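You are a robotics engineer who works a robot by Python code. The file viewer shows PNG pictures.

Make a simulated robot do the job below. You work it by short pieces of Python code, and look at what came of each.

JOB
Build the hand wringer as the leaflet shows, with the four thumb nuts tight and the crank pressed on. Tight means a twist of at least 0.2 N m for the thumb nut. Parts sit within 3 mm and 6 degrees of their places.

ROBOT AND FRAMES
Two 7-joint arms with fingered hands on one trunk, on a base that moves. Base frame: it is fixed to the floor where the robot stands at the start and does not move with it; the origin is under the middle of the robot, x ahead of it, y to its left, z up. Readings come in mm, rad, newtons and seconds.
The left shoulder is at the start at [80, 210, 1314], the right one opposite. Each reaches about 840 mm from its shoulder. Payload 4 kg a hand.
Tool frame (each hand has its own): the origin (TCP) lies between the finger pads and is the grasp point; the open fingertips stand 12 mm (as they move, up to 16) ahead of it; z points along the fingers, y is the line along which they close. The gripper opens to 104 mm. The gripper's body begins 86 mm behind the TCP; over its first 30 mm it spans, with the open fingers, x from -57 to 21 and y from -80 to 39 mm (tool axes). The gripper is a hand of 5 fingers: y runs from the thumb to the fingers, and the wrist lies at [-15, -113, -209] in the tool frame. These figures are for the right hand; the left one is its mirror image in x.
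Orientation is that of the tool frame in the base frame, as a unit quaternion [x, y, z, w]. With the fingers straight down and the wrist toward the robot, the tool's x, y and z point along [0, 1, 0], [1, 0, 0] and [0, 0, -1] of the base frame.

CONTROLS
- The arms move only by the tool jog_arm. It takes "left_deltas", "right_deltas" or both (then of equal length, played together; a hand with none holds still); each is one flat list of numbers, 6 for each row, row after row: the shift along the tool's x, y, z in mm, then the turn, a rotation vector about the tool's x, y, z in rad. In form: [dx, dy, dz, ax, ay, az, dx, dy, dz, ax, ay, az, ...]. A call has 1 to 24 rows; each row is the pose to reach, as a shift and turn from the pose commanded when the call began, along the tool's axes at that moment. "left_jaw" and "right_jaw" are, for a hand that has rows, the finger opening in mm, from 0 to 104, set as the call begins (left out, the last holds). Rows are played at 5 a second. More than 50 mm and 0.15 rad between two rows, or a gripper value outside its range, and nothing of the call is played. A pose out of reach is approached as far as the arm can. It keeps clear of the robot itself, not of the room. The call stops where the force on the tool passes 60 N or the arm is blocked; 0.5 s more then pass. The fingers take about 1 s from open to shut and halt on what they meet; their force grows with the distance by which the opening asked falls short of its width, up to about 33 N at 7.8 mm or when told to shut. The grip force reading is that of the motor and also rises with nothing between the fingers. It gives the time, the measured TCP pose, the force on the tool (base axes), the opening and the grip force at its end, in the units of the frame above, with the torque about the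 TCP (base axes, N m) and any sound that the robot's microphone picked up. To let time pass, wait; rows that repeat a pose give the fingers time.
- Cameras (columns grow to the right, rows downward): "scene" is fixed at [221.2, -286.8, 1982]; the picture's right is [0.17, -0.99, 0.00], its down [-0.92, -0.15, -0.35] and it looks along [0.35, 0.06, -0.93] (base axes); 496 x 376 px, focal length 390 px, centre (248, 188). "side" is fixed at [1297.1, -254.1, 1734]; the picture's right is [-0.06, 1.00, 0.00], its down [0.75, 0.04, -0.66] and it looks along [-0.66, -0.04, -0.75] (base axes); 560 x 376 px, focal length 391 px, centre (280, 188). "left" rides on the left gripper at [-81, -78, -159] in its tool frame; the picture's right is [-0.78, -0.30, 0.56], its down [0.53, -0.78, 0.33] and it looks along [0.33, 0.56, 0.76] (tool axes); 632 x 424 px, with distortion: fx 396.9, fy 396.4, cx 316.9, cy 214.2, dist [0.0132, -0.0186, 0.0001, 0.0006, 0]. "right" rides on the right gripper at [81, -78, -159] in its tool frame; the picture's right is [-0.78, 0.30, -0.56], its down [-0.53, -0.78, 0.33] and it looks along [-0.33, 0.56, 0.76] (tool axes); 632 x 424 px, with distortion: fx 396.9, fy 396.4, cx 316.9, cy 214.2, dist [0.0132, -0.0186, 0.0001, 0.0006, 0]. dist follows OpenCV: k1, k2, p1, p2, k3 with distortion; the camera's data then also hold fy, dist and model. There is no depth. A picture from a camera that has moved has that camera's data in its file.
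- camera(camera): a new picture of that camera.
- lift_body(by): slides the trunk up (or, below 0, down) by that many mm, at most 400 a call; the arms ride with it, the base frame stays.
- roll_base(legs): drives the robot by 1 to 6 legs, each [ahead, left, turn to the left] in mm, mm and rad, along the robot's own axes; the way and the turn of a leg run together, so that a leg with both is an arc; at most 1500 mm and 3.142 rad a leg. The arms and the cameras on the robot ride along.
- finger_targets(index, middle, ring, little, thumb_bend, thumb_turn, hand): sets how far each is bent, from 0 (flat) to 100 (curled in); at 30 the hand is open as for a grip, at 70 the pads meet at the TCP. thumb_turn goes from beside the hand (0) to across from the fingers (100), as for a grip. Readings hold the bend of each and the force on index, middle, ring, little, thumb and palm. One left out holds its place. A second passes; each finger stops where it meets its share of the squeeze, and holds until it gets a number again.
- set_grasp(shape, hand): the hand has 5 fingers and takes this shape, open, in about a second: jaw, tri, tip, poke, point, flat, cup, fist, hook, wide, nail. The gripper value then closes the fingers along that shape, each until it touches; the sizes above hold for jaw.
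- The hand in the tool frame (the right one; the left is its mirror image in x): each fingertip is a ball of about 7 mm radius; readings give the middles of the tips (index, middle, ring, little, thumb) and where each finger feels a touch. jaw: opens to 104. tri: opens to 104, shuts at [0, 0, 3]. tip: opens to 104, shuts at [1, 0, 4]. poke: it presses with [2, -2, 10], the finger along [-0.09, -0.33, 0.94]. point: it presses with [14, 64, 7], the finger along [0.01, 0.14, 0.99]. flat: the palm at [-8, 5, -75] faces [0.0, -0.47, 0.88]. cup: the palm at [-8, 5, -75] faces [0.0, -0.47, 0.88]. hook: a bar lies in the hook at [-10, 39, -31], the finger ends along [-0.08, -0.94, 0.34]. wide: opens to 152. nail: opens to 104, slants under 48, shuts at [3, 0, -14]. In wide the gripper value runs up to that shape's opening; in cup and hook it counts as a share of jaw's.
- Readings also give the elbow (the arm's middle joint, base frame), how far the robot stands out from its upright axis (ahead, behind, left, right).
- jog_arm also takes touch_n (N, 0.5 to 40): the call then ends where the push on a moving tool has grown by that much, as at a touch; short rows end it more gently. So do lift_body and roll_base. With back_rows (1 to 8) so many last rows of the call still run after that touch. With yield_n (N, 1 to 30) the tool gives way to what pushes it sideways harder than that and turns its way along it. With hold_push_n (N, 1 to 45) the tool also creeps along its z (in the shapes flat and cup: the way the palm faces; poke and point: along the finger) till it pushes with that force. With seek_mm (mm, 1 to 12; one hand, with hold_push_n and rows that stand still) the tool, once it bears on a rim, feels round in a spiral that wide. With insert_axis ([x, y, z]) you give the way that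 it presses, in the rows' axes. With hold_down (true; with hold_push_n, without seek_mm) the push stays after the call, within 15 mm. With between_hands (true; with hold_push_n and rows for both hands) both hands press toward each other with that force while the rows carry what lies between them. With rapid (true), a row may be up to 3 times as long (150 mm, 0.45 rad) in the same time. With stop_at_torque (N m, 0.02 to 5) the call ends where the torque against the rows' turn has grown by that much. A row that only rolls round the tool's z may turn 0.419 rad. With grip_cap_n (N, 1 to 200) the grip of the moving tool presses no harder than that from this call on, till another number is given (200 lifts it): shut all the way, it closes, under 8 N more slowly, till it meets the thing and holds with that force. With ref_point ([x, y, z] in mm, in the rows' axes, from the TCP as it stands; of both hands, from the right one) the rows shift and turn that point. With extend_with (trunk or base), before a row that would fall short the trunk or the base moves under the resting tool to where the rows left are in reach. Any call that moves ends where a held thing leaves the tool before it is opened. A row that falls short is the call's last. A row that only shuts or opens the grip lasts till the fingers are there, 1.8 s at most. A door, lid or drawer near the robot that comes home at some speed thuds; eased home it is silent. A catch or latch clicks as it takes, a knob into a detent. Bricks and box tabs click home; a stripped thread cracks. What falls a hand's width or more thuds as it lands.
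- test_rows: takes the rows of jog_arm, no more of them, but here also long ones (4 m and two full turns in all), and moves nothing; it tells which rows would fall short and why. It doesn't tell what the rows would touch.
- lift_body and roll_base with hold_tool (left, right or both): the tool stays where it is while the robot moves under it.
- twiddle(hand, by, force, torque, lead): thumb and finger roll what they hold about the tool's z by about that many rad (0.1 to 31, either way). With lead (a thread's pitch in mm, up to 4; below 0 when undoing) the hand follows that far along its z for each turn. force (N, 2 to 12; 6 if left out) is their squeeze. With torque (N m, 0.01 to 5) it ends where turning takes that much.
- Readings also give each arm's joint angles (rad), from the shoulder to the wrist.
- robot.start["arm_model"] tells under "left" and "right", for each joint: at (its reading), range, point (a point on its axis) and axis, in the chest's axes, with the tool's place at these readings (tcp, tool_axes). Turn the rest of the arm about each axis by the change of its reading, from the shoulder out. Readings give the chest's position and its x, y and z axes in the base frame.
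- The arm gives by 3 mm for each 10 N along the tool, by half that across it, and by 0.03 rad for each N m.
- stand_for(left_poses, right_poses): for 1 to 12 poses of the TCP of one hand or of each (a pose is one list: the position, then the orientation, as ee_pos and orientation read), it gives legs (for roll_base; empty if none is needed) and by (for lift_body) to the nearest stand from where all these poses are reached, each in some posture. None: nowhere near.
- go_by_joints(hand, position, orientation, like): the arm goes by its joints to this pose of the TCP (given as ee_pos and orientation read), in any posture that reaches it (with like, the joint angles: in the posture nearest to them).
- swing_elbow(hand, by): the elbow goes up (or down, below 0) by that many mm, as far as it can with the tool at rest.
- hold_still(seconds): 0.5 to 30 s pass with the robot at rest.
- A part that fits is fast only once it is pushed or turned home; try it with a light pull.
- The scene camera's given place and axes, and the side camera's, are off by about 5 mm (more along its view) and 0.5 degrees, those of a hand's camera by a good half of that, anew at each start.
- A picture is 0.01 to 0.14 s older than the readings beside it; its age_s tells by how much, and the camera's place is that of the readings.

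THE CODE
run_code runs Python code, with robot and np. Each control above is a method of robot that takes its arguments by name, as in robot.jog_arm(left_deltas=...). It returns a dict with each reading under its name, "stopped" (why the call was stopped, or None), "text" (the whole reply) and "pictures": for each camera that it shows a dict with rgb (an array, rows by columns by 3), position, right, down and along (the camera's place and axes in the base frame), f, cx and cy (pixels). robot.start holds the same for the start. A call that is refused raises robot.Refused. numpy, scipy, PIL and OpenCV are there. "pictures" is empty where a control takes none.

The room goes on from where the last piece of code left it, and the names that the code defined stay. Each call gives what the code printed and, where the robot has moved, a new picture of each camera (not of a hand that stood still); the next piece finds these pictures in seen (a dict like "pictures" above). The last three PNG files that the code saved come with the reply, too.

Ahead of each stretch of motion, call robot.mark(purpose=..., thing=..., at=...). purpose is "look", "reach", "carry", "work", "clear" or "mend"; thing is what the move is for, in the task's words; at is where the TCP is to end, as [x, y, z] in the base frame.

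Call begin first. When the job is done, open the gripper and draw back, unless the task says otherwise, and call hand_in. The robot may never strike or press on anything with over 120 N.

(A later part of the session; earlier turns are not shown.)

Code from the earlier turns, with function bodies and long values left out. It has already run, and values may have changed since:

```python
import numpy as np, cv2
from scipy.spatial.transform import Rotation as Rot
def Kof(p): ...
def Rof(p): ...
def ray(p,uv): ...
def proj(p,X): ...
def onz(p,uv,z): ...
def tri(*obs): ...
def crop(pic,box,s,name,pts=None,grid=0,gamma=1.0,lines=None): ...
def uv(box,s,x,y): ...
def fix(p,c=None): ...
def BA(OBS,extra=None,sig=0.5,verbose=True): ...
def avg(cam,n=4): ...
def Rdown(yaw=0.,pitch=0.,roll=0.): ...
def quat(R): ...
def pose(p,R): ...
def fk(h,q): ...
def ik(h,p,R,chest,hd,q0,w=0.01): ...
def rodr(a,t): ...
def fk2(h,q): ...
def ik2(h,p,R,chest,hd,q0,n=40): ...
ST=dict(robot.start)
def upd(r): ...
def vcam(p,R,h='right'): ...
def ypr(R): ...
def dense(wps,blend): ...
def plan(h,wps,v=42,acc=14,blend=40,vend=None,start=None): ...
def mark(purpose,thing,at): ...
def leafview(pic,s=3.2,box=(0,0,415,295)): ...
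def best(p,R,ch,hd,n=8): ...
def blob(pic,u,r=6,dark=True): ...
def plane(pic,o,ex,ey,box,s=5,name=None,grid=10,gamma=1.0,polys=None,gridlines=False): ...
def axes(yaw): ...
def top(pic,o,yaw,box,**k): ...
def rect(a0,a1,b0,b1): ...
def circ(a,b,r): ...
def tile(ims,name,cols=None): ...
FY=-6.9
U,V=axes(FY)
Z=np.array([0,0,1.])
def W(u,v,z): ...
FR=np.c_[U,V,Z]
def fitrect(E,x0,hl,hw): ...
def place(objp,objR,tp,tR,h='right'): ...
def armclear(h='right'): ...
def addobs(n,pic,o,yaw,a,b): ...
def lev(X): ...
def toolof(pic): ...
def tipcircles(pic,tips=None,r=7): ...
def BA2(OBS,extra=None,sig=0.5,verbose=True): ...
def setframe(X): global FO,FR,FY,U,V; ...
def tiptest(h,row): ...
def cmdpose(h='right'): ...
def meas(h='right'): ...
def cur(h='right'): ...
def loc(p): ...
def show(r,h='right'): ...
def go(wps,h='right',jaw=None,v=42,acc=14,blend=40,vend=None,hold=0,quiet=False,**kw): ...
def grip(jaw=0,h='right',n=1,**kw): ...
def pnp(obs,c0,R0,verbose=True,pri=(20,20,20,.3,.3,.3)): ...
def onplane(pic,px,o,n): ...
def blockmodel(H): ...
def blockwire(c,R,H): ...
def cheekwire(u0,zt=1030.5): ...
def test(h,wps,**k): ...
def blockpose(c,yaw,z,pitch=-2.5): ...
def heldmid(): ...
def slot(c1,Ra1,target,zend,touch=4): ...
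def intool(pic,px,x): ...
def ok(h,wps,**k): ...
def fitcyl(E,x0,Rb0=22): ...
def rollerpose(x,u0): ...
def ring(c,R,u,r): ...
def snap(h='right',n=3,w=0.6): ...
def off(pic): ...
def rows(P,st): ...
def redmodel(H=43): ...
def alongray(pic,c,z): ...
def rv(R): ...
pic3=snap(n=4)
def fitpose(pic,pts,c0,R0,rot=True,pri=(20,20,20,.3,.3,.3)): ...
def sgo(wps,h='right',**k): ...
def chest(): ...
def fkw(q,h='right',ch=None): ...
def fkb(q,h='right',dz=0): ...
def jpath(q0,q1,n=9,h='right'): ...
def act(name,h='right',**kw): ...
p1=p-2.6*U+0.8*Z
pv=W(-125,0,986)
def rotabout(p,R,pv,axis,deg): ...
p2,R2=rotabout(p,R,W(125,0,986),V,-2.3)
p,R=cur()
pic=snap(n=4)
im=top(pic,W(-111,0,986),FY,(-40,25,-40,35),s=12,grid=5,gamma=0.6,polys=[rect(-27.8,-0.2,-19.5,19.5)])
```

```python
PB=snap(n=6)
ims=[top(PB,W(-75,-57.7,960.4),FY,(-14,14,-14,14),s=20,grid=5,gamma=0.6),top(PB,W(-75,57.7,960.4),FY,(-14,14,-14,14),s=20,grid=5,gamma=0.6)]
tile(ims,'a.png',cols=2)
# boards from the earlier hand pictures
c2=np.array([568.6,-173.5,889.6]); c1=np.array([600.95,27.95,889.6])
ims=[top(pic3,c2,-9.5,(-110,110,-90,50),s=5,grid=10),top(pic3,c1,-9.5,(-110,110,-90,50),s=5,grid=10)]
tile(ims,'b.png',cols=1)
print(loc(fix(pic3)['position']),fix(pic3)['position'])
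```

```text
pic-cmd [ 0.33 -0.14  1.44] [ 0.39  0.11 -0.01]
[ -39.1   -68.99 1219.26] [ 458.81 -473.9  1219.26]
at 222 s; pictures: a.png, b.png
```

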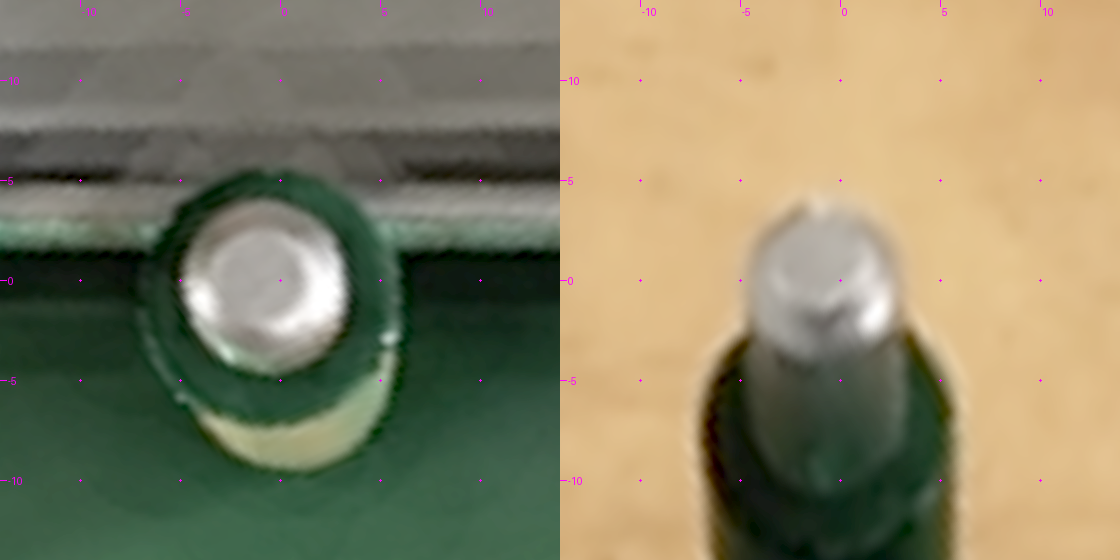

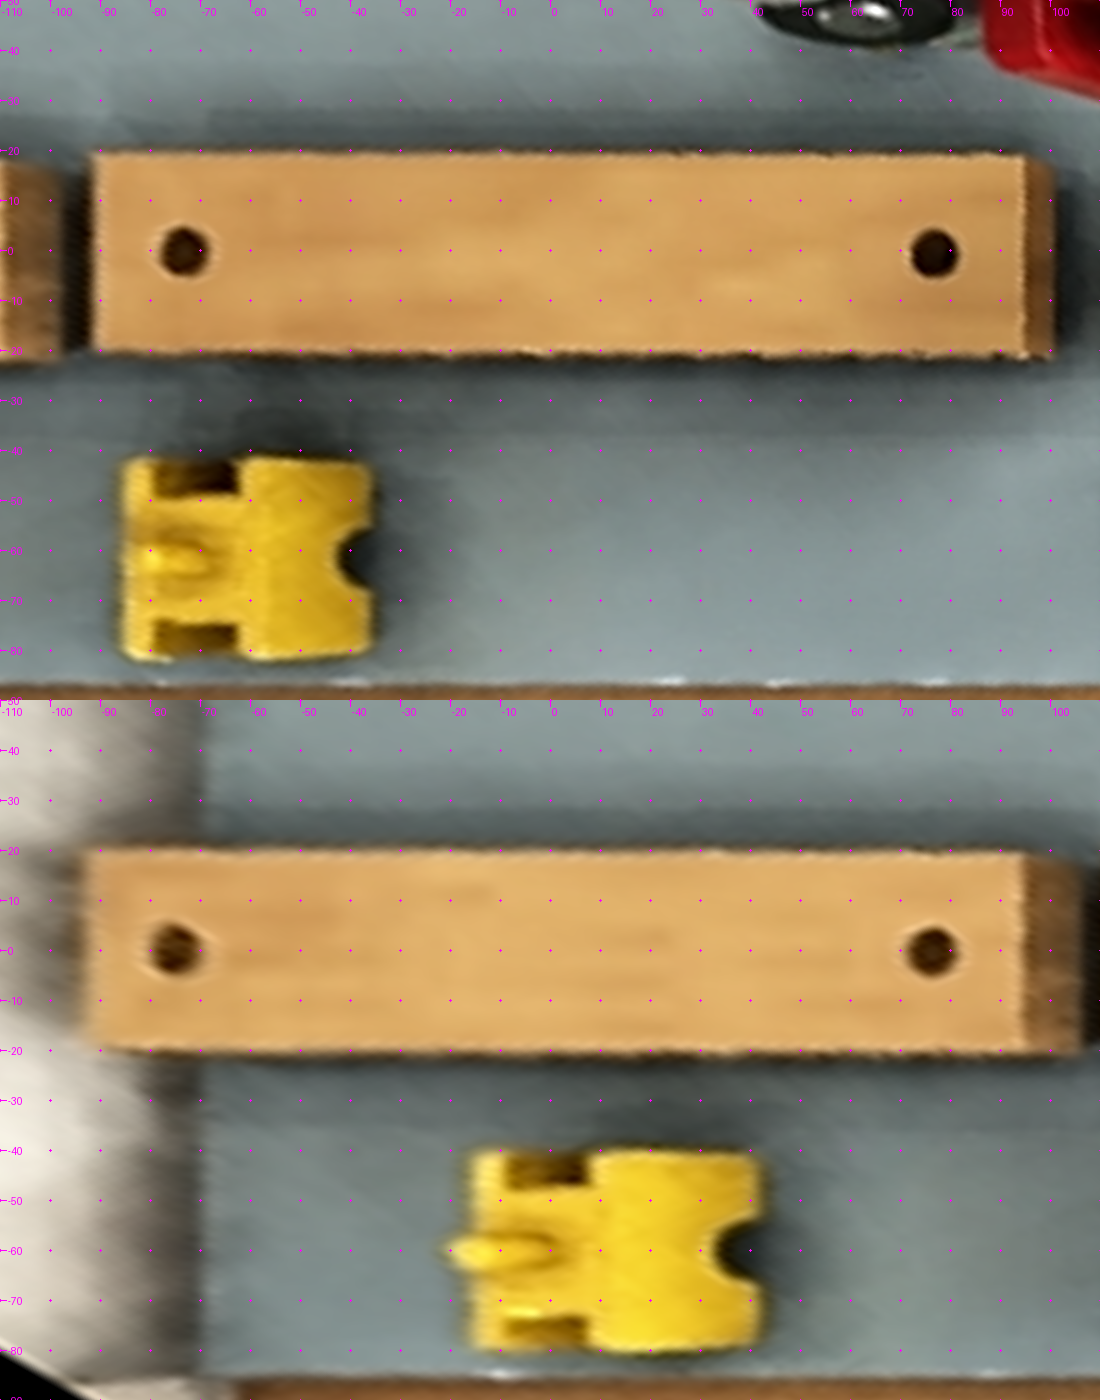

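```python
u95,v95=axes(-9.5)
p,R=cur()
RBd=Rdown(-9.5,1)
tp1=np.r_[c1[:2],888]+15.5*v95+28*u95
wps=[(np.r_[p[:2],1095],Rdown(FY,2),25),([560,-370,1100],Rdown(-8,1),50),([600,-120,1020],RBd,50),(np.r_[tp1[:2],950],RBd)]
print(ok('right',wps), ok('right',wps+[(tp1,RBd)]))
go([(np.r_[p[:2],1040],Rdown(FY,2,1))],vend=25,quiet=True)
mark('reach','board',list(tp1))
sgo(wps,jaw=78)
print(ST['right_joint angles'],ST['right_fingertips'],ST['right_bend'])
pic=snap(n=4)
im=top(pic,c1,-9.5,(-110,110,-90,60),s=6,grid=10,polys=[rect(-93,93,-20,20),circ(-75,0,5),circ(75,0,5)]); tile([im],'a.png')
```

```text
(18, 'every row is in reach') (19, 'every row is in reach')
t 227.8 | cmd [611.62  -2.22 950.  ] loc [-525.3    28.12  950.  ] ypr [-9.5  1.  -0. ] read-cmd [-0.82  0.12 -1.2 ] [-0.25 -0.    0.1 ] 
    F [0.8, 0.1, -0.2] T [0.02, 0.05, -0.01] w 77.8 ff [0.0, 0.0, 0.1, 0.0, 0.0, 0.0] elbow [243.9, -44.9, 1312.4]
[-1.332, 1.159, 2.046, 1.246, -1.815, -0.49, 0.827] [[7.9, 46.0, 3.7], [-8.0, 45.8, 2.3], [-25.3, -7.5, -54.8], [-37.3, -9.4, -62.8], [0.2, -46.2, 3.2]] [40.0, 41.0, 95.0, 96.0, 39.0, 99.0]
    pic-cmd [-0.92 -0.14 -0.67] [-0.13 -0.13  0.07]
at 228 s; pictures: scene, right, side, a.png
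```

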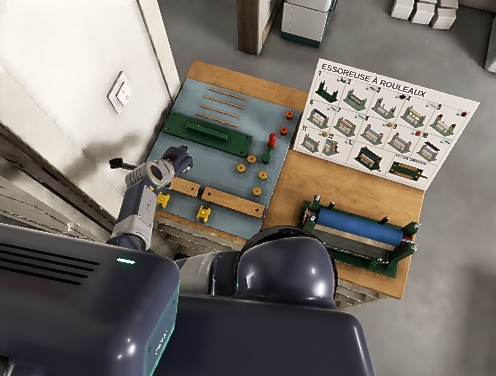

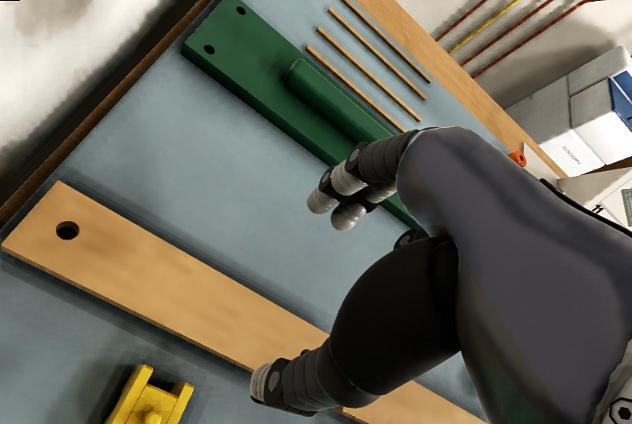

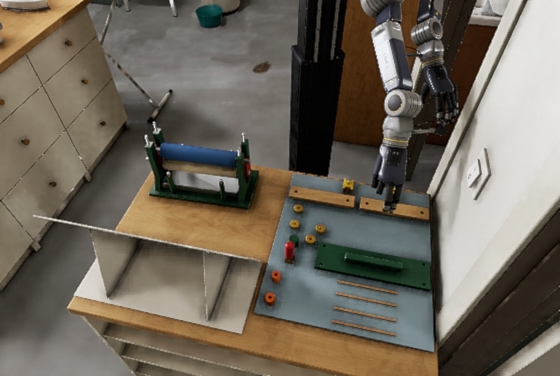

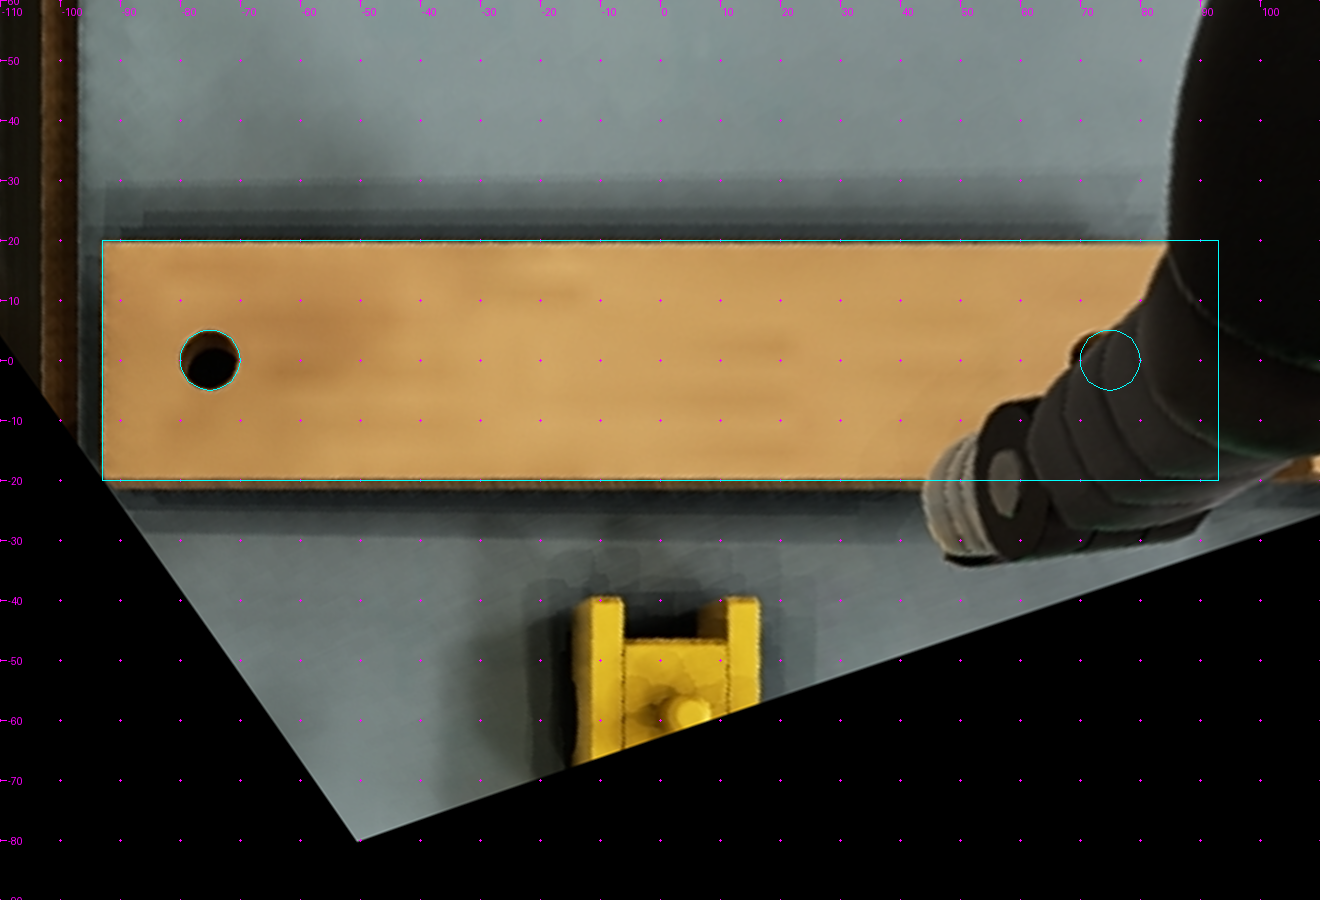

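```python
sgo([(tp1,RBd)],v=22,acc=9)
r=act('finger_targets',index=80,middle=80,thumb_bend=45)
print(ST['right_fingertips'],ST['right_touch'],ST['right_bend'])
pic=snap(n=3)
im=top(pic,c1,-9.5,(-110,110,-60,60),s=6,grid=10,polys=[rect(-93,93,-20,20),circ(-75,0,5),circ(75,0,5)]); tile([im],'a.png')
```

```text
t 229.2 | cmd [611.62  -2.22 888.  ] loc [-525.3    28.12  888.  ] ypr [-9.5  1.  -0. ] read-cmd [ 1.28  0.82 -0.3 ] [-0.25 -0.    0.1 ] 
    F [0.2, -0.2, -0.3] T [0.01, -0.04, 0.0] w 77.8 ff [0.0, 0.0, 0.1, 0.0, 0.0, 0.0] elbow [259.7, -71.1, 1263.0]
t 230.4 | cmd [611.62  -2.22 888.  ] loc [-525.3    28.12  888.  ] ypr [-9.5  1.  -0. ] read-cmd [ 0.58 -0.78 -0.5 ] [-0.17 -0.09  0.17] 
    F [-0.1, -0.5, 2.7] T [-0.03, 0.13, -0.01] w 29.9 ff [0.5, 0.0, 0.0, 0.1, 1.4, 0.0] elbow [256.8, -70.1, 1264.6]
[[5.4, -2.0, -6.5], [-10.1, -1.9, -11.4], [-25.3, -7.5, -54.8], [-37.3, -9.4, -62.8], [0.6, -45.8, 3.1]] [[5.3, -6.8, -2.8], None, None, None, [1.0, -43.6, 8.9]] [75.0, 77.0, 95.0, 96.0, 45.0, 99.0]
    pic-cmd [0.18 1.44 2.93] [-0.25 -0.32  0.16]
at 230 s; pictures: scene, right, side, a.png
```

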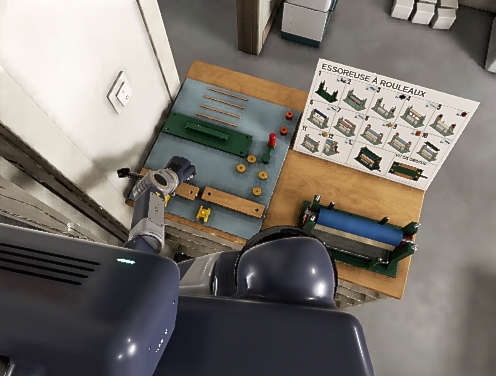

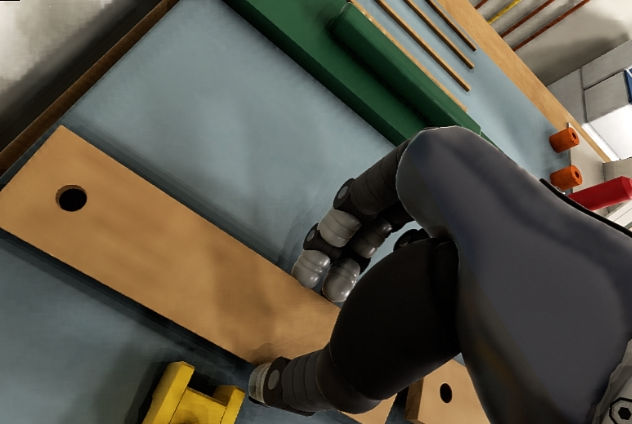

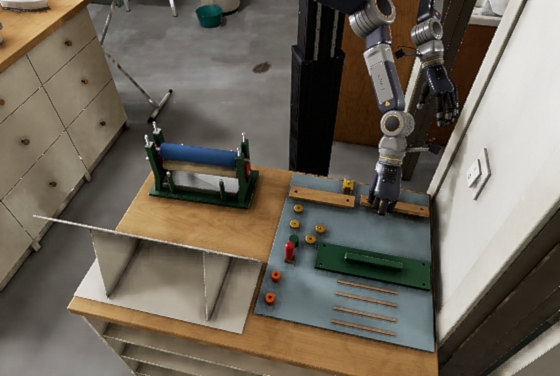

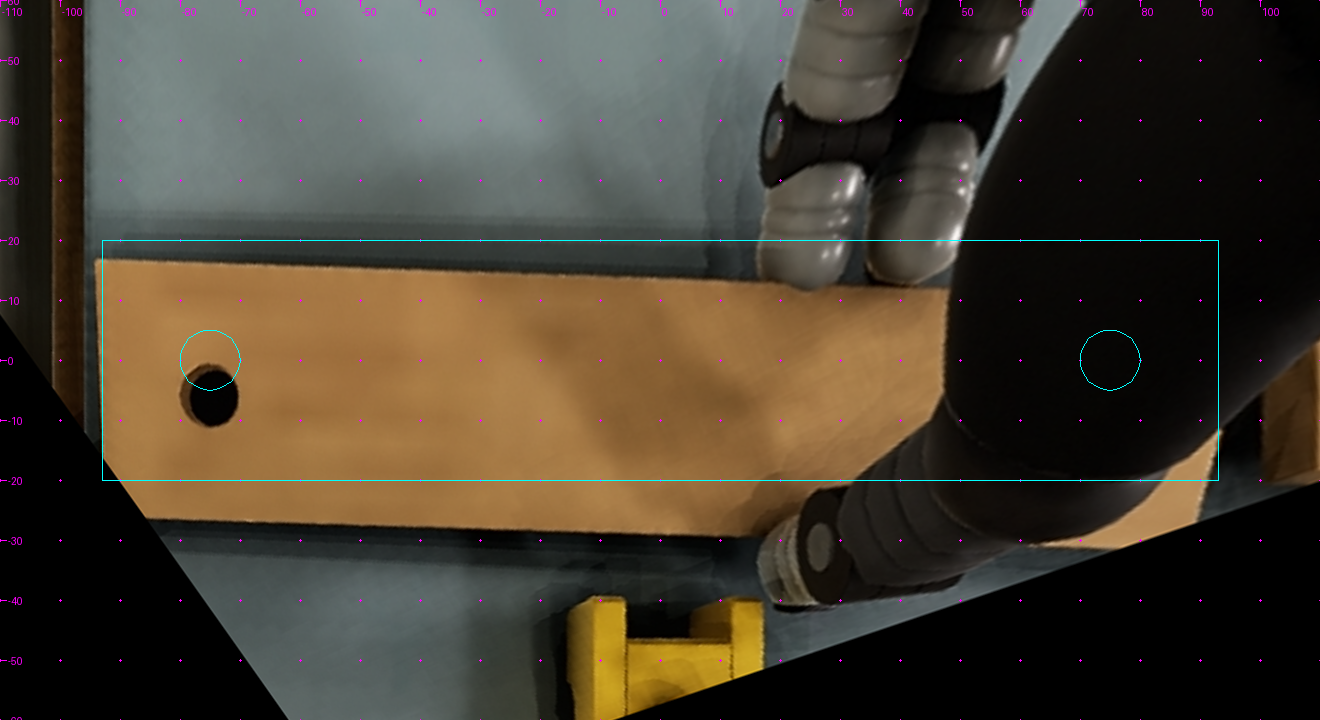

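```python
sd=avg('side',6)
crop(sd,(280,175,440,235),8,'a.png',gamma=0.7)
crop(pic,(0,110,480,424),3,'b.png',gamma=0.7)
lf=avg('left',4); crop(lf,(380,0,632,160),5,'c.png',gamma=0.7)
print(fix(pic)['position'])
```

```text
[ 547.54   88.92 1047.51]
at 230 s; pictures: a.png, b.png, c.png
```

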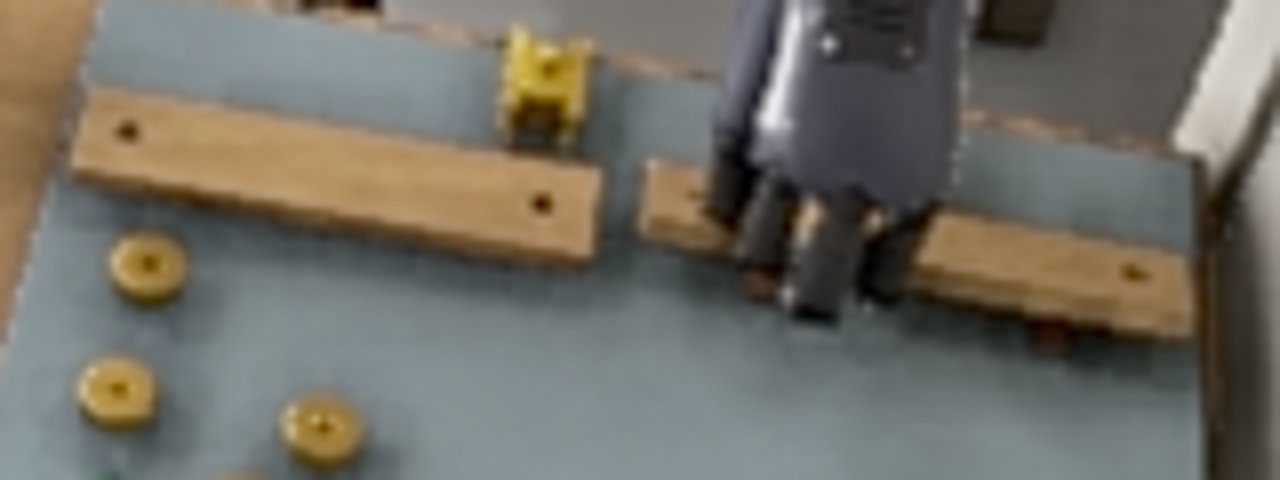

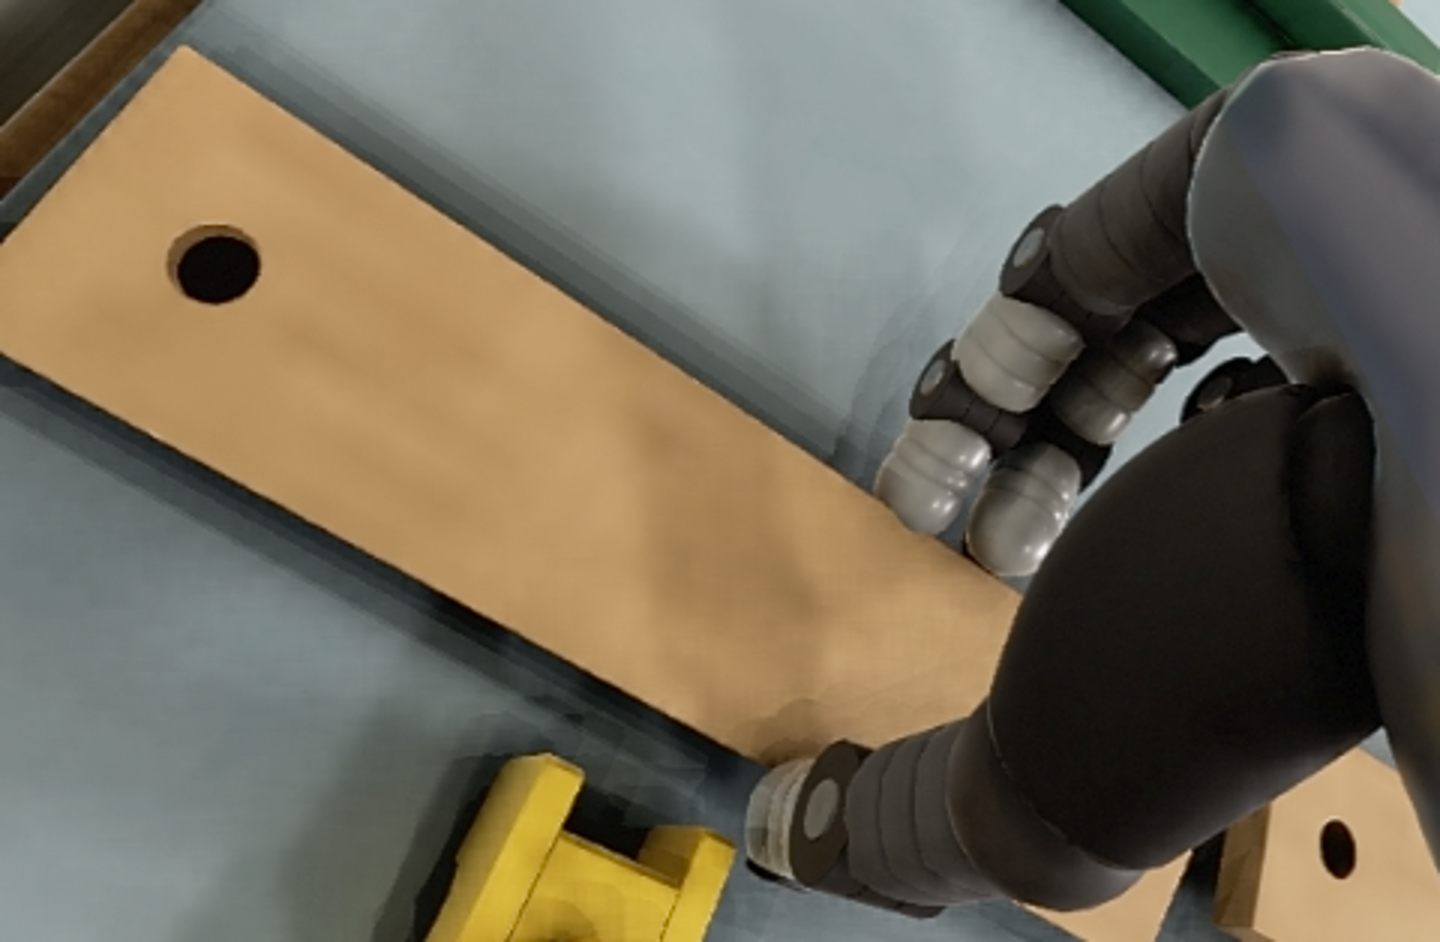

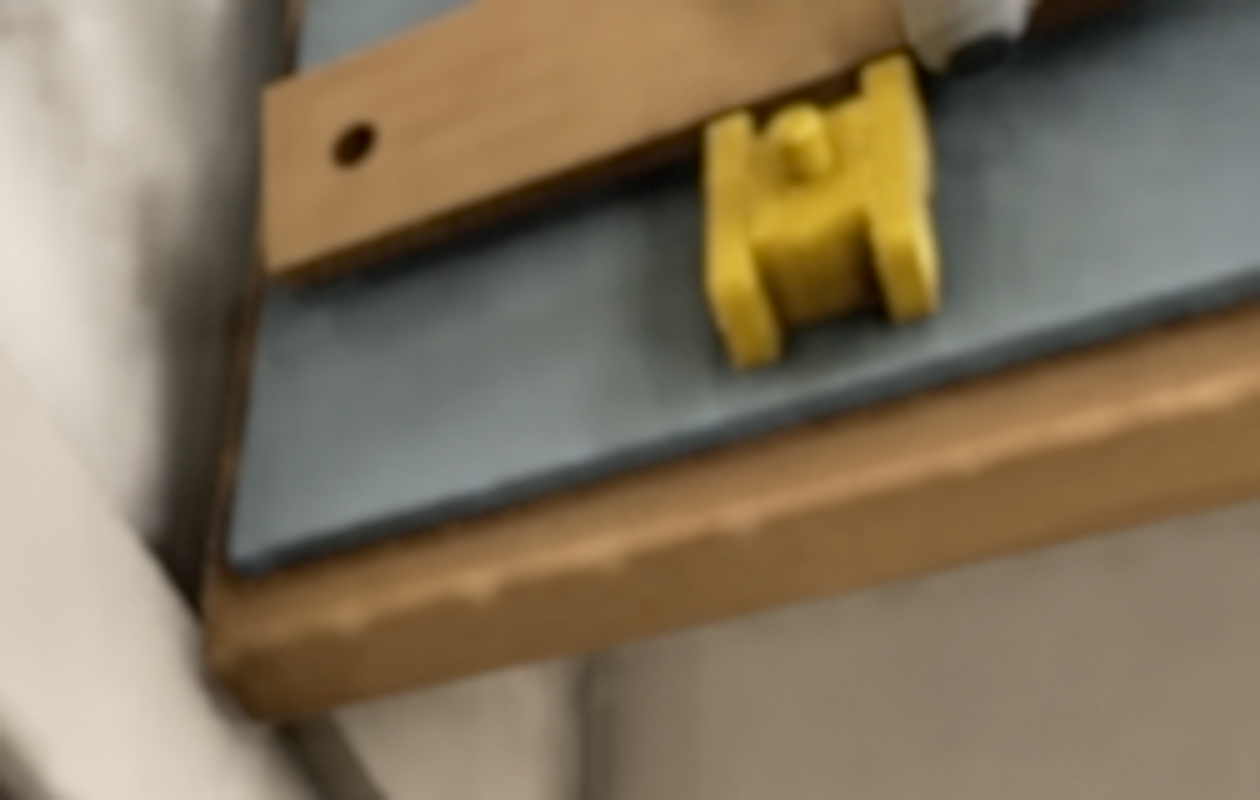

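```python
p,R=cur()
pt=p-15*v95+5*u95
mark('mend','board',list(pt))
go([(p+2*Z-2*v95+2*u95,R,1),(pt+2*Z,R)],jaw=76,v=6,acc=3,hold=1)
pic=snap(n=3)
im=top(pic,c1,-9.5,(-110,110,-60,60),s=6,grid=10,polys=[rect(-93,93,-20,20),circ(-75,0,5),circ(75,0,5)]); tile([im],'a.png')
print(ST['right_fingertips'],ST['right_shape'])
```

```text
t 231.8 | cmd [596.    -4.68 890.  ] loc [-521.05   12.89  890.  ] ypr [-9.5  1.  -0. ] read-cmd [ 0.2  -0.92  0.8 ] [-0.25 -0.    0.1 ] 
    F [0.2, 0.0, 0.4] T [-0.02, -0.01, 0.01] w 77.0 ff [0.1, 0.0, 0.0, 0.0, 0.1, 0.0] elbow [242.5, -70.6, 1266.4]
    pic-cmd [-0.86  1.18 -0.21] [-0.1  -0.14  0.14]
[[8.5, 43.4, 4.2], [-9.1, 44.2, 3.9], [-25.3, -7.5, -54.8], [-37.3, -9.4, -62.8], [-0.6, -47.0, 2.7]] tri
at 232 s; pictures: scene, right, side, a.png
```

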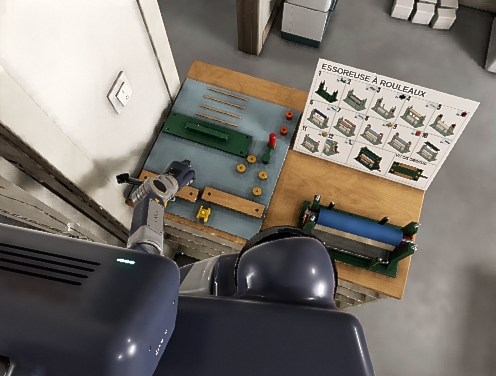

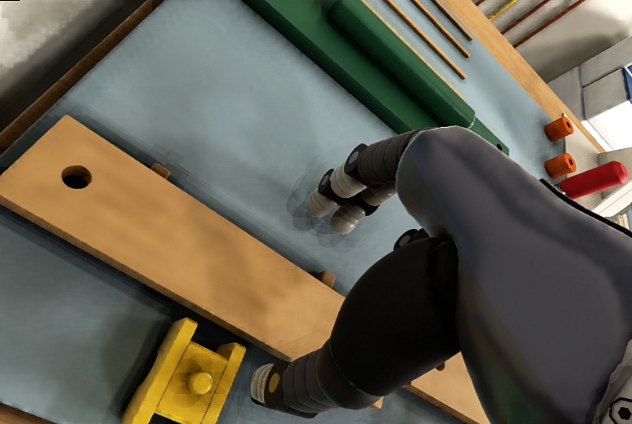

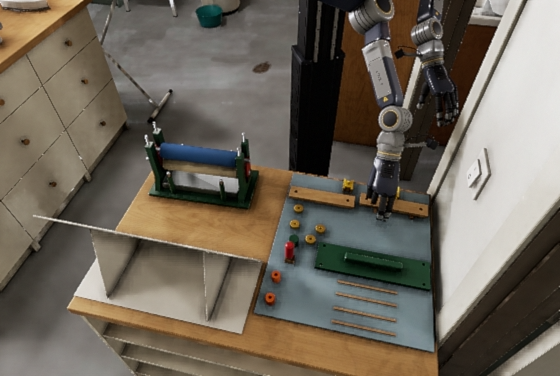

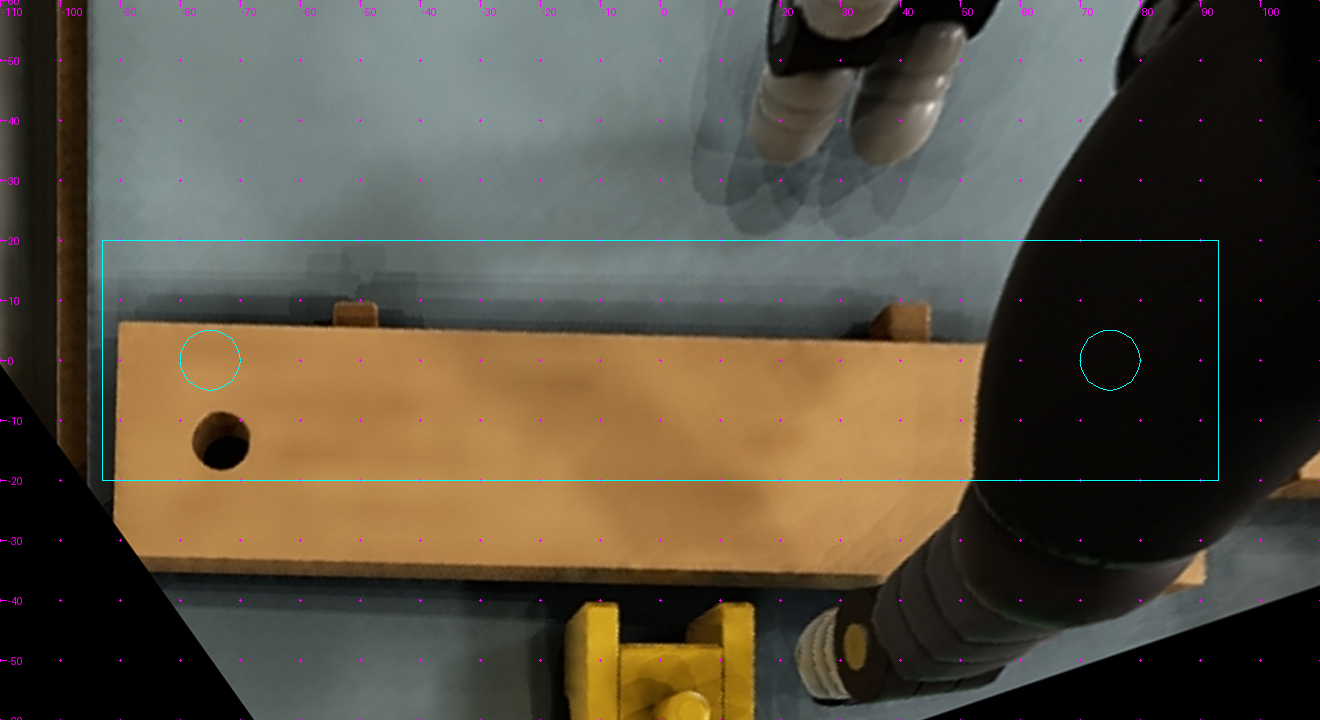

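```python
p,R=cur()
pt=p-5.7*v95-5.5*u95; pt[2]=888.7
RB1=Rdown(-10.9,1)
mark('reach','board',list(pt))
go([(pt,RB1)],jaw=63,v=6,acc=3,hold=1)
print(ST['right_fingertips'])
r=act('finger_targets',index=68,middle=68,thumb_bend=62)
print(ST['right_fingertips'],ST['right_touch'],ST['right_bend'])
pic=snap(n=3)
im=top(pic,c1,-9.5,(-110,110,-60,60),s=6,grid=10,polys=[rect(-93,93,-20,20),circ(-75,0,5),circ(75,0,5)]); tile([im],'a.png')
```

```text
t 233.1 | cmd [591.28   1.69 888.7 ] loc [-526.83    7.47  888.7 ] ypr [-10.9   1.    0. ] read-cmd [-0.18  0.61  0.5 ] [-0.08  0.15  0.19] 
    F [-0.5, -0.2, -0.8] T [0.0, -0.02, 0.0] w 63.0 ff [0.0, 0.0, 0.1, 0.0, 0.0, 0.1] elbow [239.5, -72.4, 1266.1]
[[7.3, 38.1, 3.7], [-8.5, 37.7, 3.9], [-25.3, -7.5, -54.8], [-36.8, -9.1, -62.2], [-0.2, -39.7, 2.7]]
t 234.3 | cmd [591.28   1.69 888.7 ] loc [-526.83    7.47  888.7 ] ypr [-10.9   1.    0. ] read-cmd [0.42 0.01 1.2 ] [-0.01  0.06  0.19] 
    F [0.8, -0.4, 2.6] T [-0.04, 0.0, 0.02] w 34.6 ff [8.7, 7.7, 0.0, 0.0, 15.7, 0.1] elbow [239.5, -72.4, 1266.1]
[[6.1, 22.9, 7.0], [-11.9, 24.0, 7.7], [-25.3, -7.5, -54.8], [-36.8, -9.1, -62.2], [3.2, -25.9, 4.0]] [[6.9, 18.8, 6.4], [-11.5, 18.6, 8.3], None, None, [3.2, -21.3, 4.9]] [55.0, 55.0, 95.0, 96.0, 60.0, 99.0]
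    pic-cmd [0.11 0.35 1.97] [-0.02 -0.06  0.23]
at 234 s; pictures: scene, right, side, a.png
```

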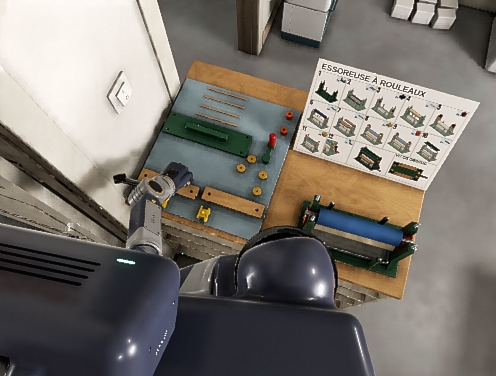

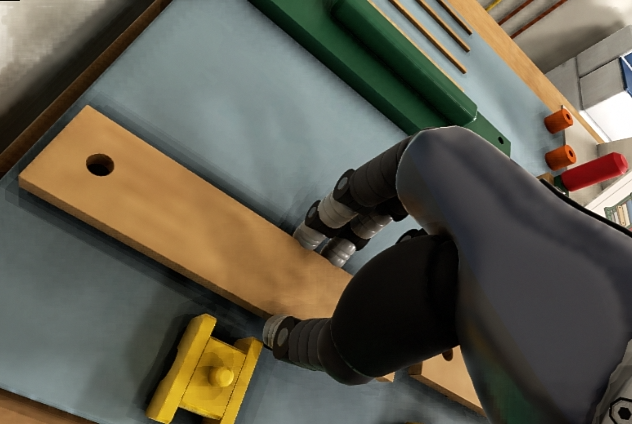

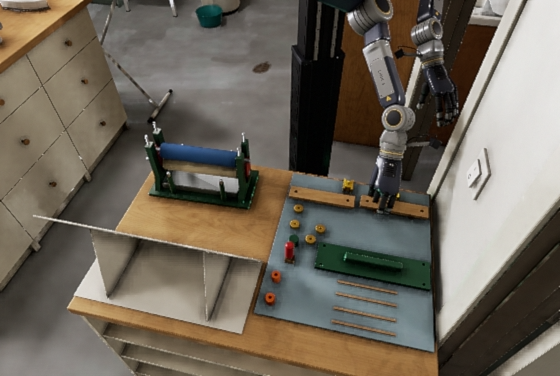

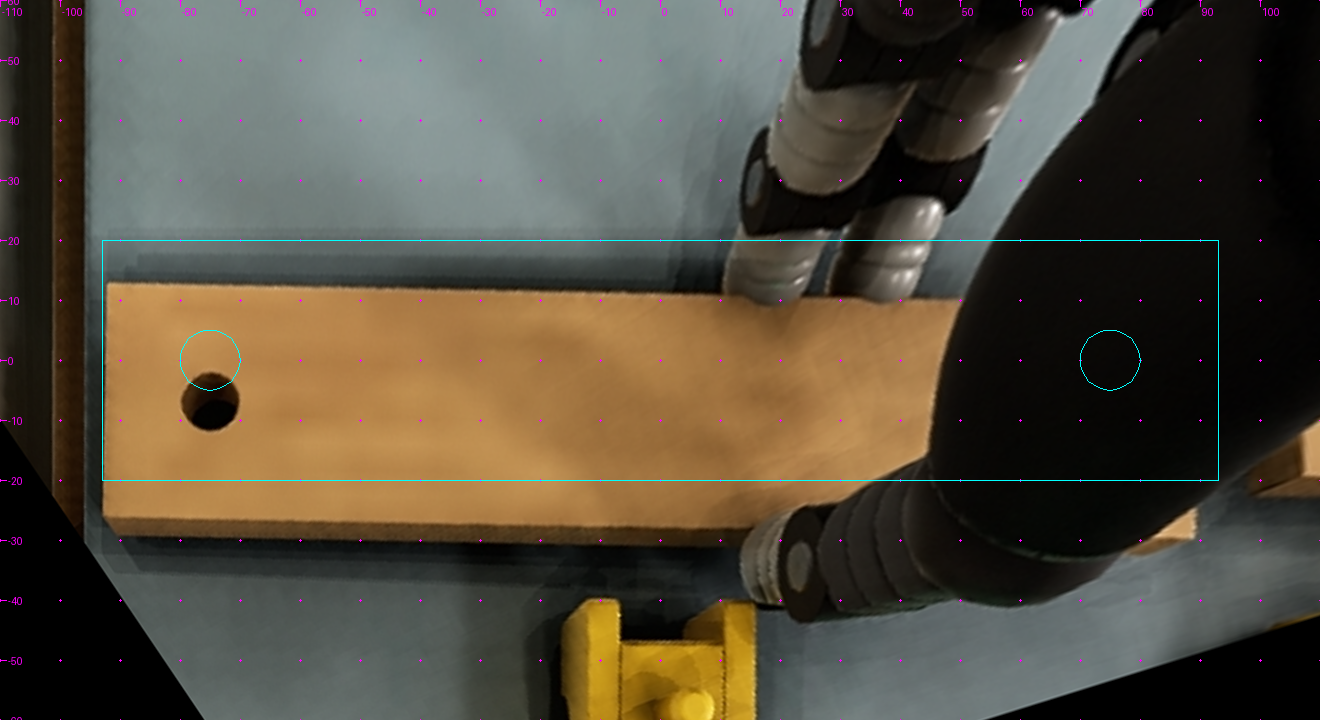

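```python
def frameR(yaw):
    u,v=axes(yaw); return np.c_[u,v,Z]
def intool(pic,c,Rw):
    p,R=toolof(pic); return R.T@(c-p),R.T@Rw
def toolfor(ot,c,Rw):
    R=Rw@ot[1].T; return c-R@ot[0],R
def objat(ot,p,R): return p+R@ot[0],R@ot[1]
def tiltU(deg): return Rot.from_rotvec(np.radians(deg)*U).as_matrix()
# object frame: origin at the middle of the board's underside
OT=intool(pic,c1-8.4*v95-9.6*Z,frameR(-10.6)); print(OT[0])
Rt=tiltU(-12)@FR; print(Rt[:,2]@V)
pa,Ra=toolfor(OT,W(0,57.7,964.5),Rt); print(loc(pa),ypr(Ra))
p,R=cur()
mark('carry','board',list(pa))
wps=[(p+[0,-5,70],R,25),([655,-230,1015],Rdown(-9,5),60),(W(-60,105,1012),Ra,35),(pa+14*V+28*Z,Ra,12),(pa,Ra)]
sgo(wps,v=38,acc=11)
print(ST['right_joint angles'],ST['right_touch'])
pic=snap(n=4)
def boardview(pic,c,Rw,name='a.png',s=6):
    ct=c+9.6*Rw[:,2]
    return plane(pic,ct,Rw[:,0],Rw[:,1],(-135,105,-70,45),s=s,grid=10,polys=[rect(-93,93,-20,20),circ(-75,0,5),circ(75,0,5)])
cb,Rb=objat(OT,*toolof(pic)); print(loc(cb))
tile([boardview(pic,cb,Rb),top(pic,W(0,0,960.4),FY,(-135,105,-75,100),s=6,grid=10,polys=[circ(a,b,4) for a in(-75,75) for b in(-57.7,57.7)])],'a.png',cols=1)
```

```text
[27.2  -3.67  9.94]
0.20791169081775931
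[ 27.21  63.43 973.38] [-6.8 13.  -0. ]
t 236.7 | cmd [ 641.17 -182.23 1002.46] loc [-349.94   78.34 1002.46] ypr [-9.4  4.   0. ] read-cmd [-0.17 -0.07  0.84] [-0.13 -0.01  0.08] 
    F [0.1, 0.4, 0.2] T [-0.04, 0.01, 0.02] w 12.5 ff [0.0, 0.0, 0.1, 0.0, 0.0, 0.1] elbow [286.9, -41.3, 1309.6]
   > stopped in row 10 (right hand): the held thing left the tool; the commanded pose is now the measured one
[-1.171, 1.141, 2.047, 1.766, -0.789, -0.693, -0.422] [[6.9, 18.8, 6.4], [-11.5, 18.6, 8.3], None, None, [3.2, -21.3, 4.9]]
    pic-cmd [-0.42  0.14  1.97] [-0.15 -0.05  0.11]
[-377.37   75.01  993.97]
at 237 s; pictures: scene, right, side
```

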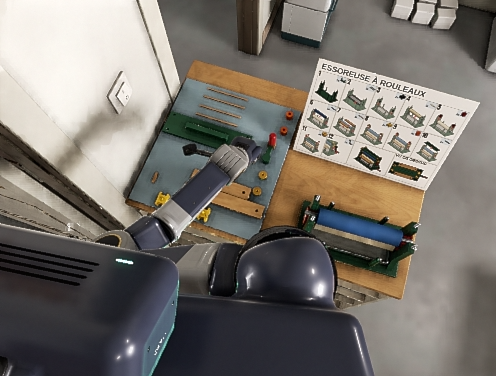

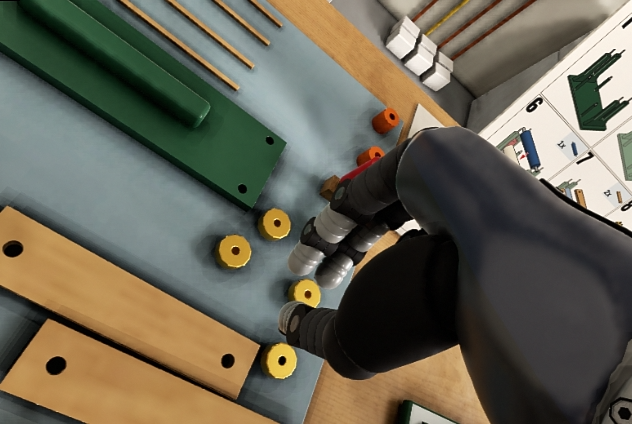

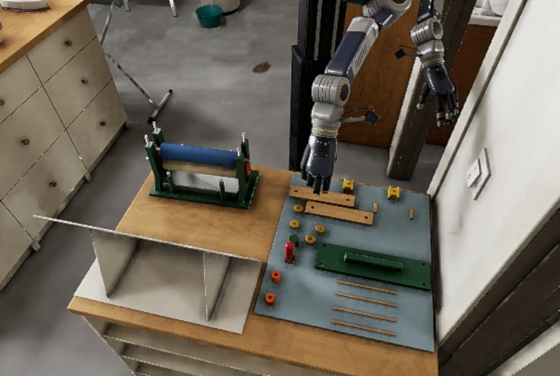

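```python
print([ (k,v) for k,v in ST.items() if 'sound' in k.lower() or k=='stopped'])
try: print([l for l in ST['text'].split('\n') if 'sound' in l or 'thud' in l or 'heard' in l])
except Exception as e: print(e, list(ST.keys()))
sc=avg('scene',4); sd=avg('side',4)
o=np.array([620,-130,880.6])
nuts0=[(716.2,-204.3),(681.0,-178.0),(669.6,-247.1),(615.4,-237.8)]
def rel(pt,o,yaw):
    u,v=axes(yaw); d=np.r_[pt[:2],0]-np.r_[o[:2],0]; return d@u,d@v
im=top(pic,o,-9.5,(-130,170,-100,150),s=4.5,grid=10,polys=[circ(*rel(np.array(n),o,-9.5),15) for n in nuts0]); tile([im],'a.png')
im=top(sd,o,-9.5,(-290,200,-150,200),s=2.8,grid=20,polys=[circ(*rel(np.array(n),o,-9.5),15) for n in nuts0]); tile([im],'b.png')
print(fix(pic)['position'],rel(fix(pic)['position'],o,-9.5))
```

```text
[('stopped', 'stopped in row 10 (right hand): the held thing left the tool; the commanded pose is now the measured one')]
[]
[ 585.28  -93.55 1165.54] (np.float64(-30.21753508041409), np.float64(-40.2616487954477))
at 237 s; pictures: a.png, b.png
```

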